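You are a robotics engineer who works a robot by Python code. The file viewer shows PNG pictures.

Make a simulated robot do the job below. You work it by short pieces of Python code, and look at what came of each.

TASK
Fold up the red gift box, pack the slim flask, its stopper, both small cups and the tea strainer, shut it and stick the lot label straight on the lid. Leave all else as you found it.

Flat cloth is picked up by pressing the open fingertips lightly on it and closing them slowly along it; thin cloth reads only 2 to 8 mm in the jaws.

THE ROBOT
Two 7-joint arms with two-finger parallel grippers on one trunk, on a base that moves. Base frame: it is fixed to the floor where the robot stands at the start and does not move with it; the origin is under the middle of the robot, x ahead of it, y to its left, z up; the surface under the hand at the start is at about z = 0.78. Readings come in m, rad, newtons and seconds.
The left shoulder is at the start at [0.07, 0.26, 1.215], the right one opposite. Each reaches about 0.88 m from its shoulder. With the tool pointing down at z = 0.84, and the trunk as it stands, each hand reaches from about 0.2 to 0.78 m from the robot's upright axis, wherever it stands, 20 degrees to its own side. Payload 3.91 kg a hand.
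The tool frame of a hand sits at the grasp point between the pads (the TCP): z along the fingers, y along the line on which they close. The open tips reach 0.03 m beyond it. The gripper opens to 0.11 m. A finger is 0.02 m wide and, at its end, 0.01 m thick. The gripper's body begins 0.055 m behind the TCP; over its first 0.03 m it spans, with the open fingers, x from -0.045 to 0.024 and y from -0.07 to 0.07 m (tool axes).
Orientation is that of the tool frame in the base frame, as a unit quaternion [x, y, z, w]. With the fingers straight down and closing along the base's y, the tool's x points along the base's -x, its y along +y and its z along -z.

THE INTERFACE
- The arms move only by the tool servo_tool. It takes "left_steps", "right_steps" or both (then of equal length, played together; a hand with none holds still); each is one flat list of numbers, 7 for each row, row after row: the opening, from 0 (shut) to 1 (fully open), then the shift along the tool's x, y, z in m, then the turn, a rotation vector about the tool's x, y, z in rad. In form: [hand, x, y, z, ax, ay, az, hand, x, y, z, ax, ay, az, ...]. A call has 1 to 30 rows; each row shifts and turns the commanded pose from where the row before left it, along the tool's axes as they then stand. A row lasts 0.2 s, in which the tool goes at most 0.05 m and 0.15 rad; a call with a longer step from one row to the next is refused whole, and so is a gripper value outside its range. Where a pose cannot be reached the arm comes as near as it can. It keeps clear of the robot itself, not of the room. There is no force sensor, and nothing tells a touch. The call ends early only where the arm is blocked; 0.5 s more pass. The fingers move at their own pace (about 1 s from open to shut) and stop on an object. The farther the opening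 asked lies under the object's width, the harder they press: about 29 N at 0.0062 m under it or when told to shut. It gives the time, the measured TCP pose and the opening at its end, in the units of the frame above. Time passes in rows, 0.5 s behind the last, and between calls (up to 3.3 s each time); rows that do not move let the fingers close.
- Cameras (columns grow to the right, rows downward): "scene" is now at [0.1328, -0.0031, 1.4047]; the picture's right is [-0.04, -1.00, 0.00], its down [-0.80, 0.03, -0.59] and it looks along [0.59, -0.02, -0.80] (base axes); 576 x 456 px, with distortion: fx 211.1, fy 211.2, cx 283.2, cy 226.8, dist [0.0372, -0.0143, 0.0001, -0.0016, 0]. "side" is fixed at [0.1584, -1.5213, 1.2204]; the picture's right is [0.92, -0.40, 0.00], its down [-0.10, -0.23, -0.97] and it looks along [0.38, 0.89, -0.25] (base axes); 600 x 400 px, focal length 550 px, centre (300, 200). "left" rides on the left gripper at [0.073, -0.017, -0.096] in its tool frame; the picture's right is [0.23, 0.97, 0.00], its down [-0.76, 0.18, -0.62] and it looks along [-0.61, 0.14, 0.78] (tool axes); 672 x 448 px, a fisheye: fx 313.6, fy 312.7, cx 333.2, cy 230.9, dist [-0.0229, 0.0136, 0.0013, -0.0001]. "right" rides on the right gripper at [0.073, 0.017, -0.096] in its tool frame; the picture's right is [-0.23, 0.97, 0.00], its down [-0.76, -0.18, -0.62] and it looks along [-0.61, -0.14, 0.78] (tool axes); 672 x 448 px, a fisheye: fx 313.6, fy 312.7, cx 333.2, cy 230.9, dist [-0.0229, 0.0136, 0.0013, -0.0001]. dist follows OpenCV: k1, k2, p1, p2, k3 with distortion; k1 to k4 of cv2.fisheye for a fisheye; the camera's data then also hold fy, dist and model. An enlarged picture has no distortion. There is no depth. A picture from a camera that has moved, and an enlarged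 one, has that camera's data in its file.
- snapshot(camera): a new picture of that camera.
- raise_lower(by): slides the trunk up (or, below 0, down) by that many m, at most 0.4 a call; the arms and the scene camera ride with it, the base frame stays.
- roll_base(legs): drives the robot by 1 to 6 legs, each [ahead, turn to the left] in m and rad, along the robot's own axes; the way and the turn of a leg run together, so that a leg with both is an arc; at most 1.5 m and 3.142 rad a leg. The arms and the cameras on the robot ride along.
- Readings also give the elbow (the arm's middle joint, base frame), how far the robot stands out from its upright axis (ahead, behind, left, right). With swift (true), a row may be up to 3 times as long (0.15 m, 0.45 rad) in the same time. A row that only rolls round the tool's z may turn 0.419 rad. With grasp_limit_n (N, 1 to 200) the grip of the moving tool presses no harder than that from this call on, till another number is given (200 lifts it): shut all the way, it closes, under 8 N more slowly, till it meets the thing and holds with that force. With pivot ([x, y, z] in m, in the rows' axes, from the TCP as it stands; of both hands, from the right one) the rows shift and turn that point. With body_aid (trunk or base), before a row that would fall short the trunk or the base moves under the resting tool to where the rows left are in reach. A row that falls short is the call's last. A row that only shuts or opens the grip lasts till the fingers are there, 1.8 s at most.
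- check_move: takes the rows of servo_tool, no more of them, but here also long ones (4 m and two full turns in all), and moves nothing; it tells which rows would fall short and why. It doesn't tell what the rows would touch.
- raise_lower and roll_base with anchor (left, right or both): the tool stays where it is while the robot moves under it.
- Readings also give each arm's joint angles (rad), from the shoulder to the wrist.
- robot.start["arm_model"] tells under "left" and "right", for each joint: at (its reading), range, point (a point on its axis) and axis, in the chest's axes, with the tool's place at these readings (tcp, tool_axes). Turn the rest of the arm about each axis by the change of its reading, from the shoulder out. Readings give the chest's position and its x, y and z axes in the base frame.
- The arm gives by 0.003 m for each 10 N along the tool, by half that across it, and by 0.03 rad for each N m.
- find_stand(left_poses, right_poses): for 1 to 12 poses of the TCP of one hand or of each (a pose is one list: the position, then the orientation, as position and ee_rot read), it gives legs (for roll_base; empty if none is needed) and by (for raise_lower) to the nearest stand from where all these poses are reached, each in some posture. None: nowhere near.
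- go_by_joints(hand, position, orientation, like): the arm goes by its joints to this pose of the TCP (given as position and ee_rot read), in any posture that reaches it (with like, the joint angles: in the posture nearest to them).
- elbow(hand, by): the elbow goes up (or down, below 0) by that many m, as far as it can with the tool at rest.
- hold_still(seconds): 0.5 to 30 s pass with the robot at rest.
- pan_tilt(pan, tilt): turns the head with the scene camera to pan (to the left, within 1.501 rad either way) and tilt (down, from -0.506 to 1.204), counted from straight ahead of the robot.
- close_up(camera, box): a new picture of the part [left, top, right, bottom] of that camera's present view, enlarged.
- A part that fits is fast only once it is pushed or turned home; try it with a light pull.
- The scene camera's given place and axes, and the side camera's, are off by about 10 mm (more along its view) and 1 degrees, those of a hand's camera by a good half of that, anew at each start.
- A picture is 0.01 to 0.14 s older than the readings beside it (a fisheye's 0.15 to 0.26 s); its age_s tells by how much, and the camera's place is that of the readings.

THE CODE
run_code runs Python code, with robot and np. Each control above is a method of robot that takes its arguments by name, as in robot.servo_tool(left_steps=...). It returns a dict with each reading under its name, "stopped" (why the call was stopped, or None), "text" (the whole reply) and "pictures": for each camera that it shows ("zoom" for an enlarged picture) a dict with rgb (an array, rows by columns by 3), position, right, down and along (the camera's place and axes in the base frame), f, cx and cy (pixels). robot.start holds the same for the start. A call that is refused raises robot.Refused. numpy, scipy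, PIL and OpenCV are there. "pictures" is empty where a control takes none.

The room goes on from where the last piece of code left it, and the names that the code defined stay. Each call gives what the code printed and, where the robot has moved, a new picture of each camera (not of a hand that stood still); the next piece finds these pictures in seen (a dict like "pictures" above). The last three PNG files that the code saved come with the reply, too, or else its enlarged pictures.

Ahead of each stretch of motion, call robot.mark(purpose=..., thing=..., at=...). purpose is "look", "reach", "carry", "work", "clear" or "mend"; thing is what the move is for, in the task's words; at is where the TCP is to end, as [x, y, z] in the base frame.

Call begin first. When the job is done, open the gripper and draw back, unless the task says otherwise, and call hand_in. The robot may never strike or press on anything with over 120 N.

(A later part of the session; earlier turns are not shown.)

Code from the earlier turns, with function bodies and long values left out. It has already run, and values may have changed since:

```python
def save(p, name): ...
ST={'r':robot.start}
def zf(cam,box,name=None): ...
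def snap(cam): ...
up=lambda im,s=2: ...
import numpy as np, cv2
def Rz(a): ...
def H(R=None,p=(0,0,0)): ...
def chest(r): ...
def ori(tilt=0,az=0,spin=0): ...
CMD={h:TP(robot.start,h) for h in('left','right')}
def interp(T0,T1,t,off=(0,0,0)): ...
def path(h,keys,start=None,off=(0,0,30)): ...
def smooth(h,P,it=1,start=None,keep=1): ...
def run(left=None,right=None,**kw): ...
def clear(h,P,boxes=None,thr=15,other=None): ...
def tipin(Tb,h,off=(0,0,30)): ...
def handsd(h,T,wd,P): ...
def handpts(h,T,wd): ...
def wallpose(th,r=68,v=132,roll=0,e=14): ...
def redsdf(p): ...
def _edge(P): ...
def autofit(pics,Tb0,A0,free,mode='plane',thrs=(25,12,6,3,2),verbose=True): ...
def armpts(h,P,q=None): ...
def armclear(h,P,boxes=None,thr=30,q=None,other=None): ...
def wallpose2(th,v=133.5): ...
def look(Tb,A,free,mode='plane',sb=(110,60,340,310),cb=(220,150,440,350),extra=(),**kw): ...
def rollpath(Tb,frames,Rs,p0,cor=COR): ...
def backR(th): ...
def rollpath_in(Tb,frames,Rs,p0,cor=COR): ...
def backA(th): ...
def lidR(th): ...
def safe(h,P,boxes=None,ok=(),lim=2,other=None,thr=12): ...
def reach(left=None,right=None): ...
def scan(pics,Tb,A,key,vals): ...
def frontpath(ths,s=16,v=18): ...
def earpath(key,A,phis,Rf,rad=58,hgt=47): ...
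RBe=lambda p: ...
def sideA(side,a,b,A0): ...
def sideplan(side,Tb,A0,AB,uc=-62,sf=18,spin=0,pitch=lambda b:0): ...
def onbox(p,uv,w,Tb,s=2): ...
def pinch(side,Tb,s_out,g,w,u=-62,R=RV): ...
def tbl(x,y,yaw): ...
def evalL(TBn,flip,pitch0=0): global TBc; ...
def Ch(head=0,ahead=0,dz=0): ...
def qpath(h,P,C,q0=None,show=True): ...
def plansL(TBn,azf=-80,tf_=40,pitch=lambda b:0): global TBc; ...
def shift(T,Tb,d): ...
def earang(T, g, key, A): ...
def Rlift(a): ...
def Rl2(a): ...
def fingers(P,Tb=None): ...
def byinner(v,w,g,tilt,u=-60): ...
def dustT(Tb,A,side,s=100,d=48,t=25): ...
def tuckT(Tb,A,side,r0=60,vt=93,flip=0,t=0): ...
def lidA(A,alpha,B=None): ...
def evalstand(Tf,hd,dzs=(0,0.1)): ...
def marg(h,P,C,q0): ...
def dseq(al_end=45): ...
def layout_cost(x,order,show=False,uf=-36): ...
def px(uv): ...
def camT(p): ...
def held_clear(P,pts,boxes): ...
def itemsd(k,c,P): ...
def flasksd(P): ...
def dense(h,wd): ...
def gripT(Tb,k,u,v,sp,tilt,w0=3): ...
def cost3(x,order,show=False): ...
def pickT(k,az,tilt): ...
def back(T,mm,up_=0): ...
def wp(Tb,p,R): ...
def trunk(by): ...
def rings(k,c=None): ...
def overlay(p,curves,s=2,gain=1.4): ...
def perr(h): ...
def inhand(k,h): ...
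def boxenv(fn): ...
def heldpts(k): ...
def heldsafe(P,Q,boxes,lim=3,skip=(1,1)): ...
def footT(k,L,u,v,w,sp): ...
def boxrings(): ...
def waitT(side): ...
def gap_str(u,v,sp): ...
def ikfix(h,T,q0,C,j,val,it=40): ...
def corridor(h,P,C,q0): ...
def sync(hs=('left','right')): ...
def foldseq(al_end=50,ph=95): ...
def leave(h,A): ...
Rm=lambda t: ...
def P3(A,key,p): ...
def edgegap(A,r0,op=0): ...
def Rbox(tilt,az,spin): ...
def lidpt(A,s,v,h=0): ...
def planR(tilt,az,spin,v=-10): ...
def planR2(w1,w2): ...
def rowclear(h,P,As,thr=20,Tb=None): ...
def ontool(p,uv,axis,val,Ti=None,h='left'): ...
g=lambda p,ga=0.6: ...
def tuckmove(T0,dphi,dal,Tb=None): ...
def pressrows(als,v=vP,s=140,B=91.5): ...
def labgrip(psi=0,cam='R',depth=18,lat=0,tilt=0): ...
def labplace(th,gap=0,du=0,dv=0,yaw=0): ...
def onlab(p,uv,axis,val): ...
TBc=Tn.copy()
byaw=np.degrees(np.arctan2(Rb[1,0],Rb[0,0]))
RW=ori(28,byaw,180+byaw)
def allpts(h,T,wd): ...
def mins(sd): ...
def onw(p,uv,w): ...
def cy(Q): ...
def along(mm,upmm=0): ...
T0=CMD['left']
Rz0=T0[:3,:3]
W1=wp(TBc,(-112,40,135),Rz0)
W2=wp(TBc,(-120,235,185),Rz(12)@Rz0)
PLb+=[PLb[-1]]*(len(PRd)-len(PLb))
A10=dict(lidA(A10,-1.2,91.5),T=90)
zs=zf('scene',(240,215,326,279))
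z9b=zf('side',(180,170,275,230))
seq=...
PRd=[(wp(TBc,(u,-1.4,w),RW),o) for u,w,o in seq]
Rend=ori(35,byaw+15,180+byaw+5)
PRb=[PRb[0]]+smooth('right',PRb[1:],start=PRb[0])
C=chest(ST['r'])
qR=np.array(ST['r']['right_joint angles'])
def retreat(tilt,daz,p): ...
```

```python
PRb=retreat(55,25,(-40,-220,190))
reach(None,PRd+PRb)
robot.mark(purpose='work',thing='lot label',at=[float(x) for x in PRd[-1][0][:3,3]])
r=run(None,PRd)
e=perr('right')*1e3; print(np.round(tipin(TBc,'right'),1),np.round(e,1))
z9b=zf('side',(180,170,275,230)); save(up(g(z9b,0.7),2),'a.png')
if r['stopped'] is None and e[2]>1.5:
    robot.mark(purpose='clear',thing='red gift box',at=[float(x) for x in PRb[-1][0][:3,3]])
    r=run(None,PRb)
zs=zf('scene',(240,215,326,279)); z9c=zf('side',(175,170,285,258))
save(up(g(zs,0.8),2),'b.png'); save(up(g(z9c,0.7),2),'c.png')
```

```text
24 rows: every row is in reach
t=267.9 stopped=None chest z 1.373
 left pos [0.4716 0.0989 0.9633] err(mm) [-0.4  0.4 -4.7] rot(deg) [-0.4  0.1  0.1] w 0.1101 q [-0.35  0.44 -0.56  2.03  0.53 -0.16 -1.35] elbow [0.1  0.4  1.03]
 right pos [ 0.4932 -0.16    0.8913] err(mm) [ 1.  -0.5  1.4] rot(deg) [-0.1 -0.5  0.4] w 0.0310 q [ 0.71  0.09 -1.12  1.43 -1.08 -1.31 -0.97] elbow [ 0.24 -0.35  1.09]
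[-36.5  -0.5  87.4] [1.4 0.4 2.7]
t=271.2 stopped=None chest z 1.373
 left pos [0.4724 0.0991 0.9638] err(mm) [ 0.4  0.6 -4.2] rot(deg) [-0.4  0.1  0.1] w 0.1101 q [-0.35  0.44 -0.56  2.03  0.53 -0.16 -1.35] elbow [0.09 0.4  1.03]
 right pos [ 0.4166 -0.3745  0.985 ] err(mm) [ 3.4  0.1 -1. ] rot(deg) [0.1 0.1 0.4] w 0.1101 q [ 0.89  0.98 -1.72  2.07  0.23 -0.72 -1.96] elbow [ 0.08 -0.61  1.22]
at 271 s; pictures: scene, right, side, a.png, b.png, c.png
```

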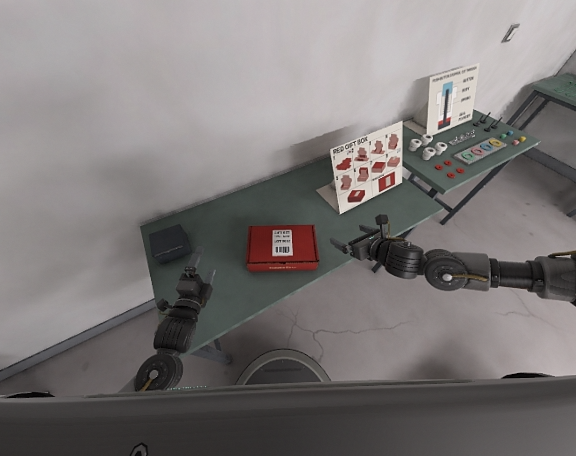

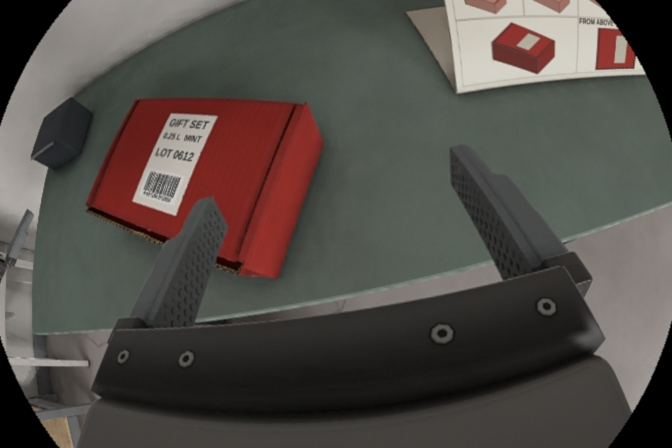

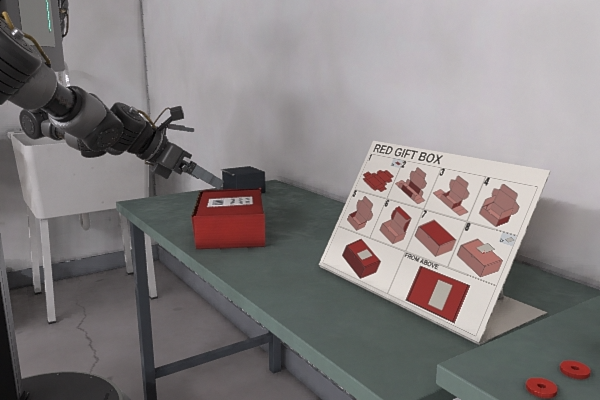

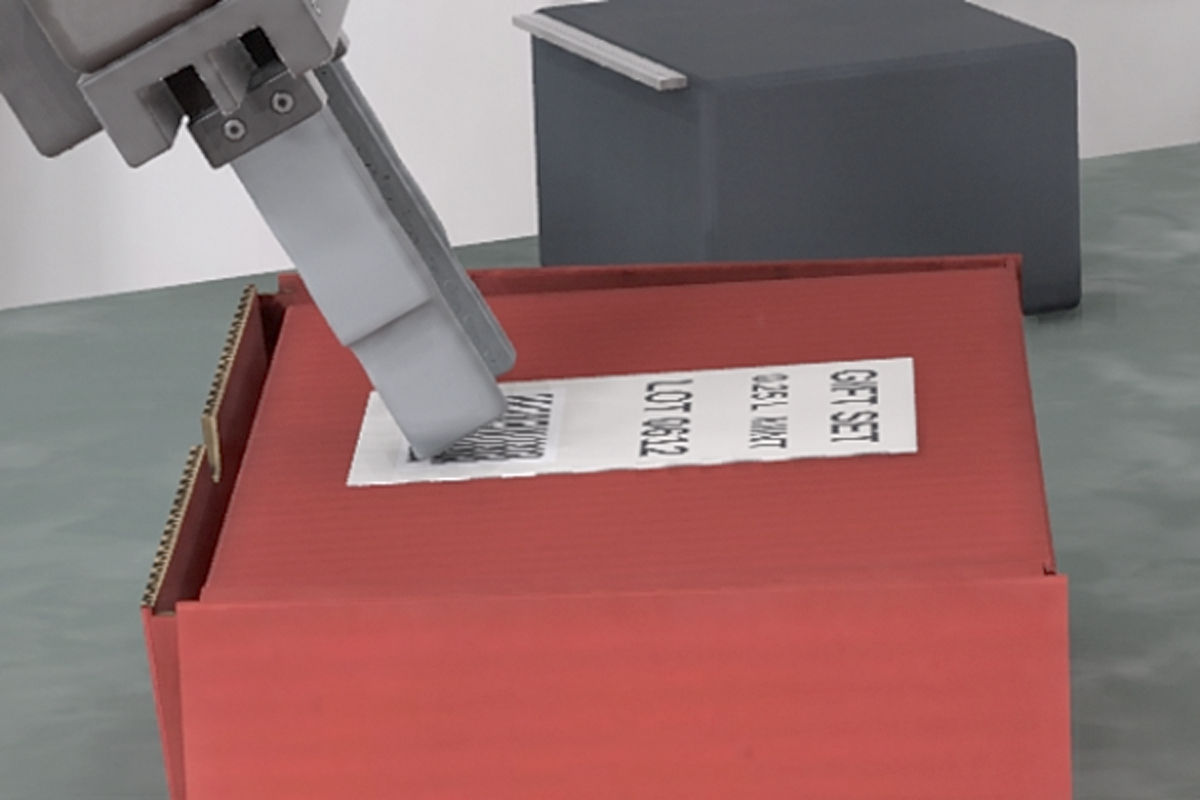

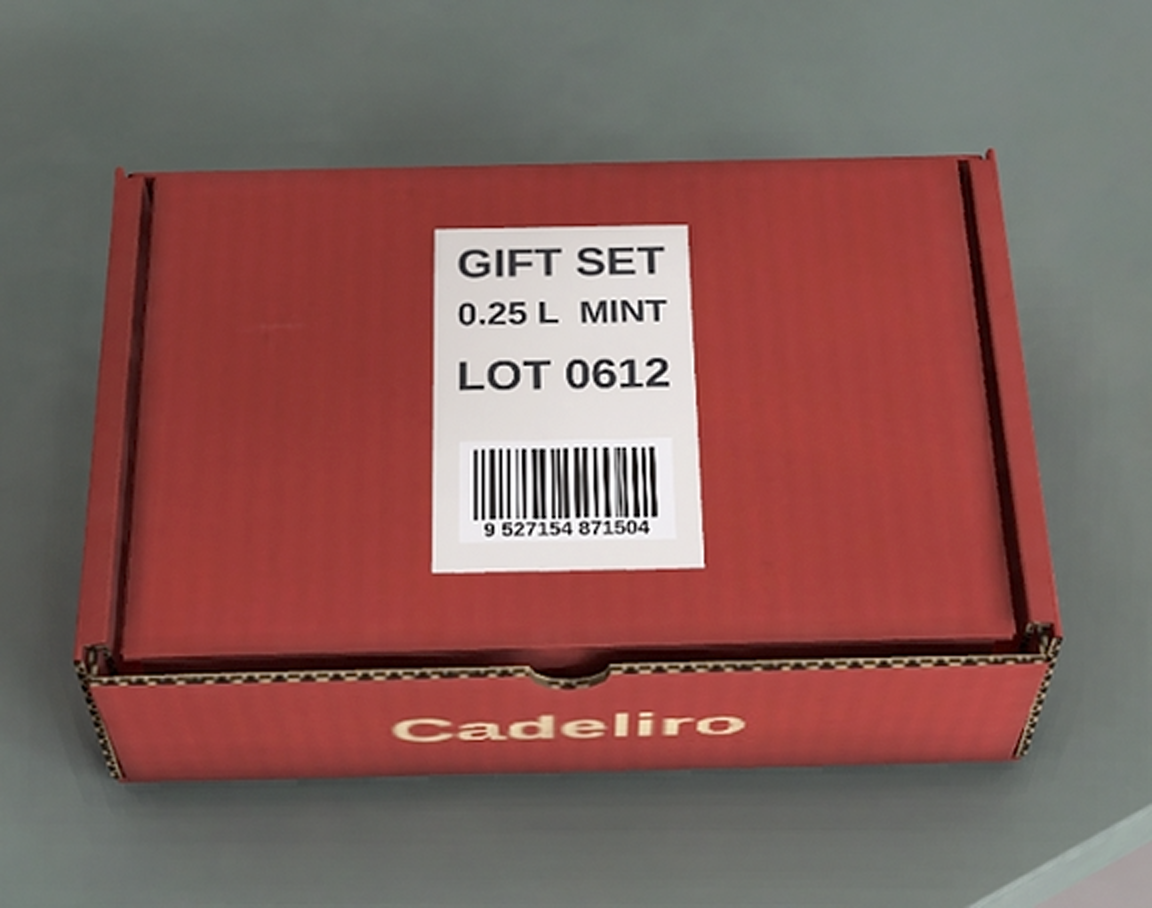

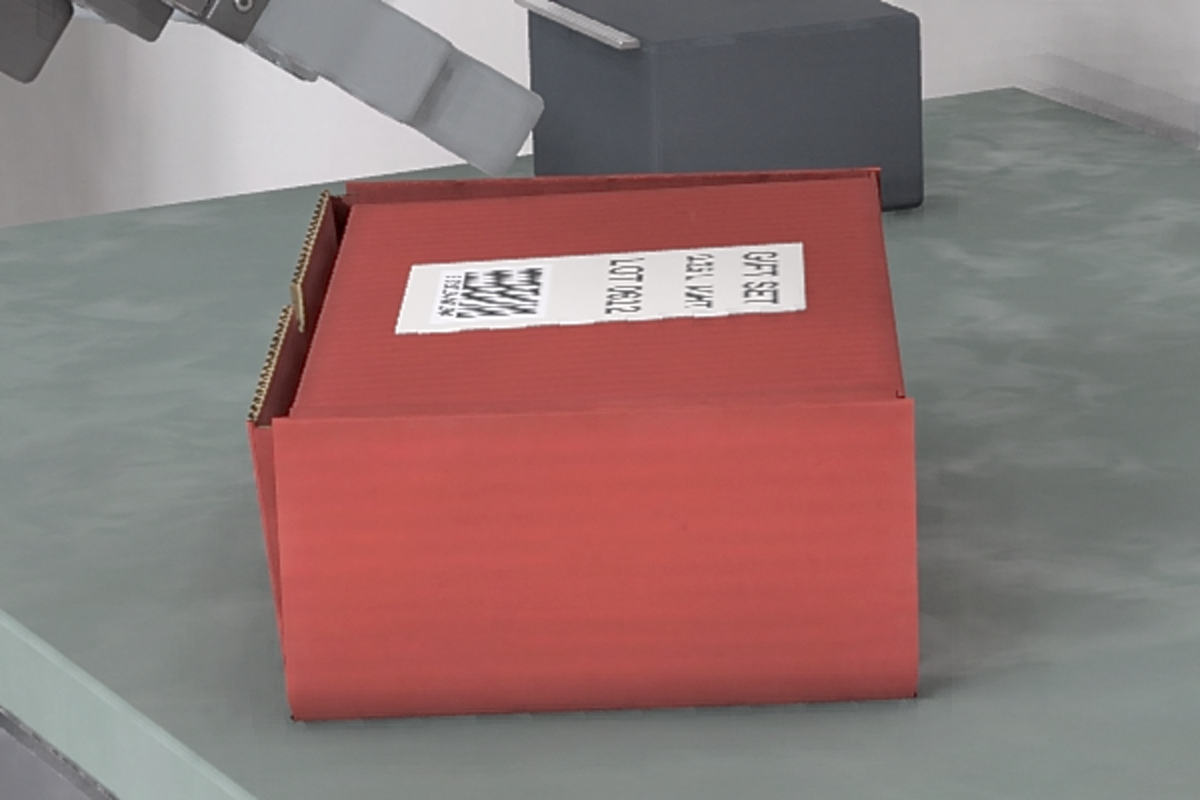

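```python
lidS=np.array([onw(zs,uv,w) for uv,w in [((153,173),83),((958,156),83),((1015,638),79.7),((120,656),79.7)]])
labS=np.array([onw(zs,uv,w) for uv,w in [((435,229),83),((687,225),83),((705,568),80.6),((432,573),80.6)]])
print('lid',cy(lidS),'label',cy(labS))
zc=zf('scene',(322,112,412,218)); save(up(g(zc,0.9),2),'a.png')
s0=robot.start['pictures']['side']['rgb']; s1=snap('side')['rgb']
save(np.vstack([s0,s1]),'b.png')
zr=zf('right',(70,80,340,300)); save(up(g(zr,0.7),2),'c.png')
```

```text
lid (array([-1.3, -0.9, 81.3]), np.float64(-0.0), np.float64(-0.08)) label (array([-1.5, -1.7, 81.8]), np.float64(-0.19), np.float64(-0.32))
at 271 s; pictures: a.png, b.png, c.png
```

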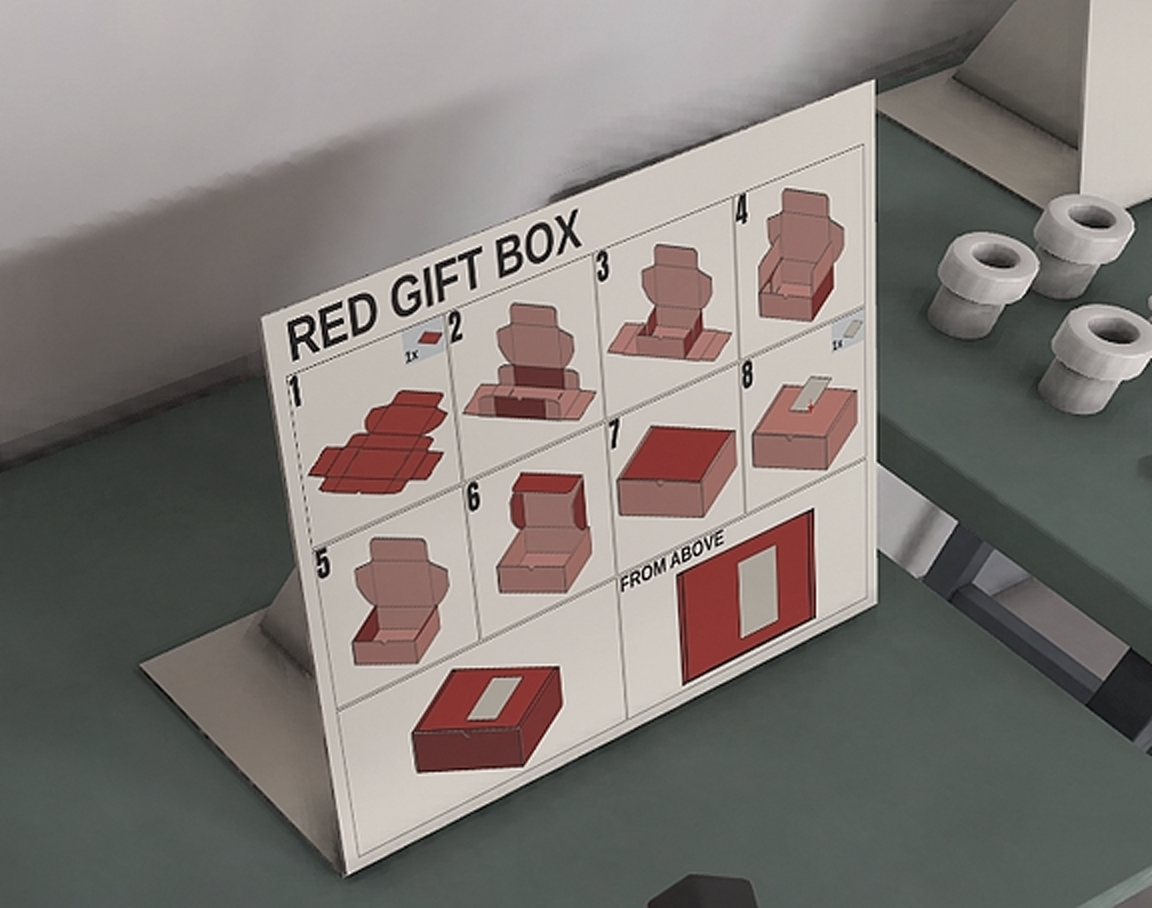

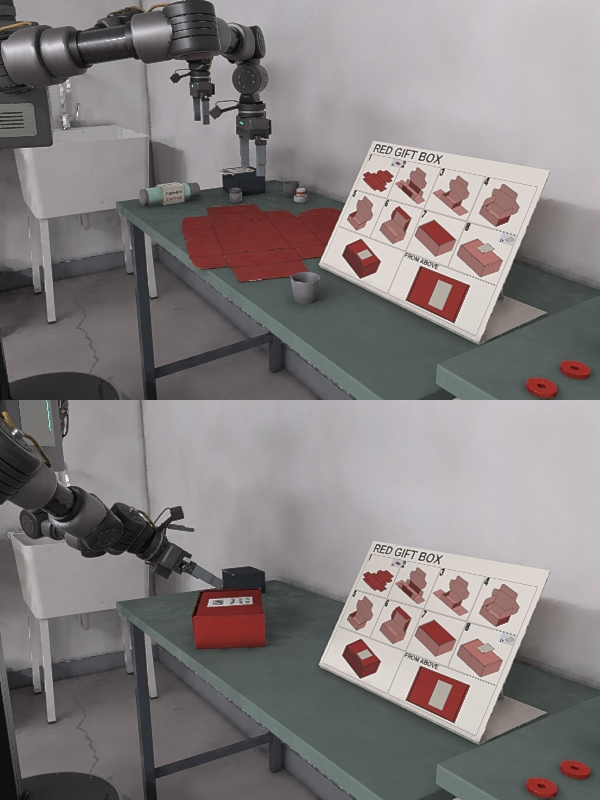

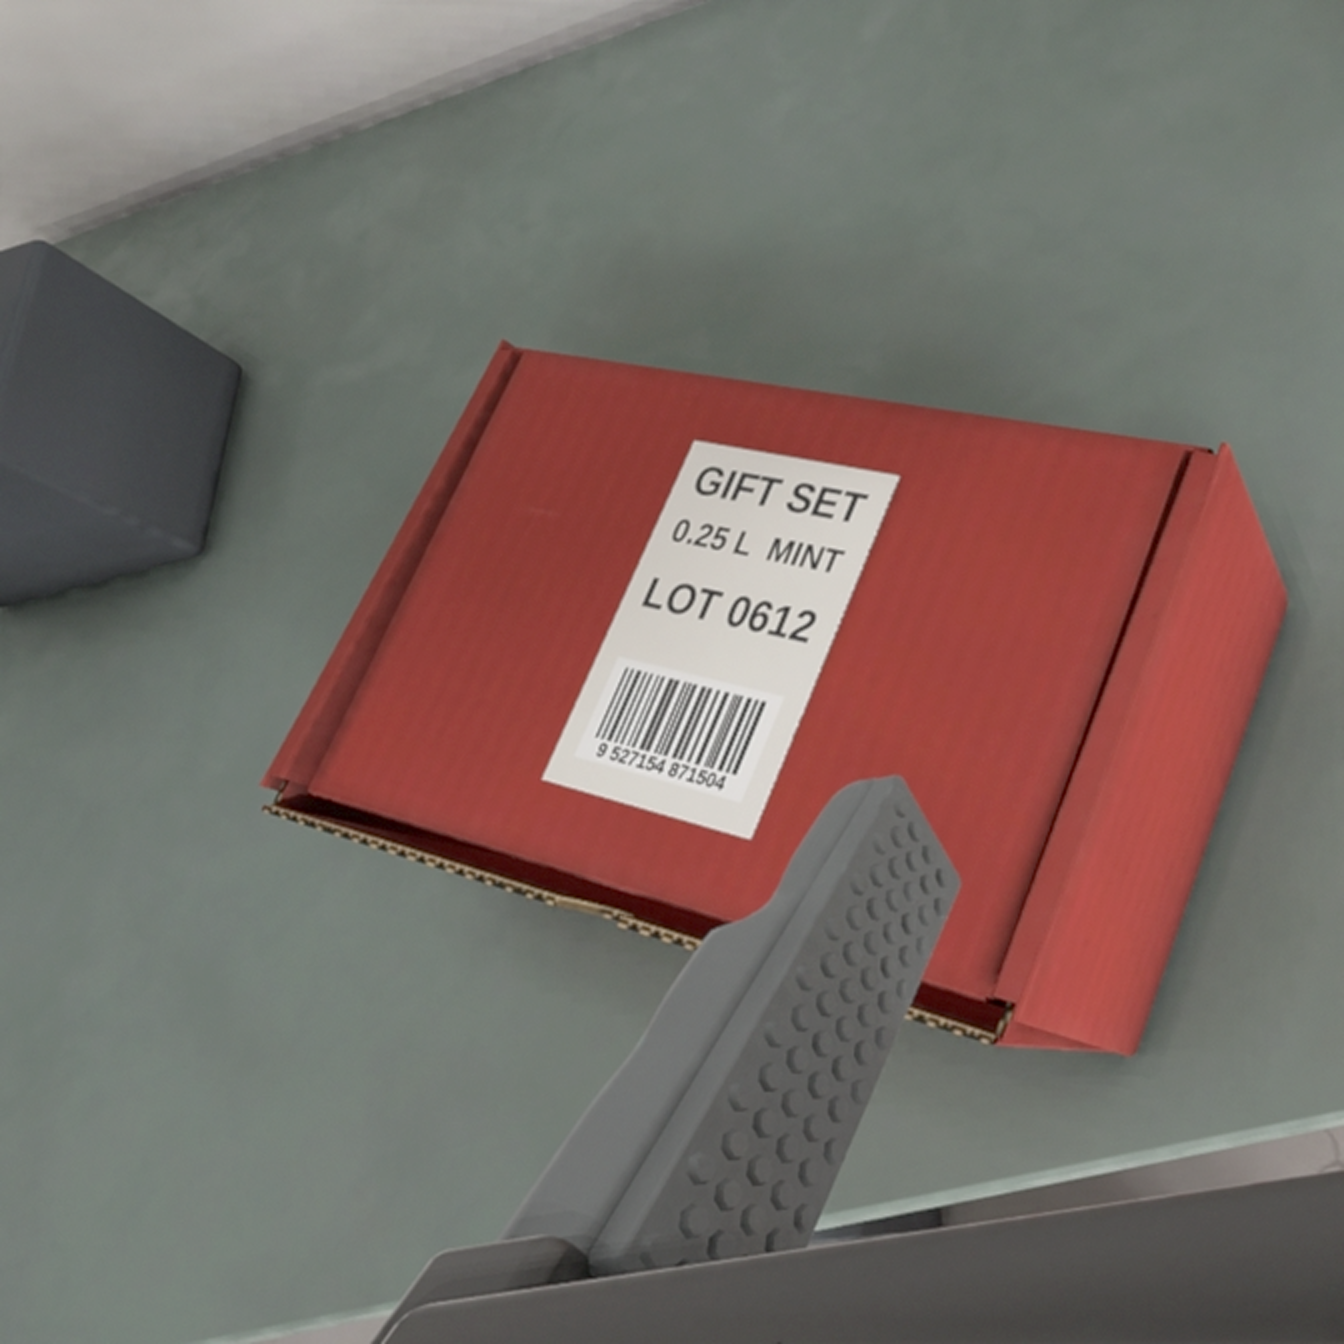

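Request:
hand_in()

```text
Handed in.
```

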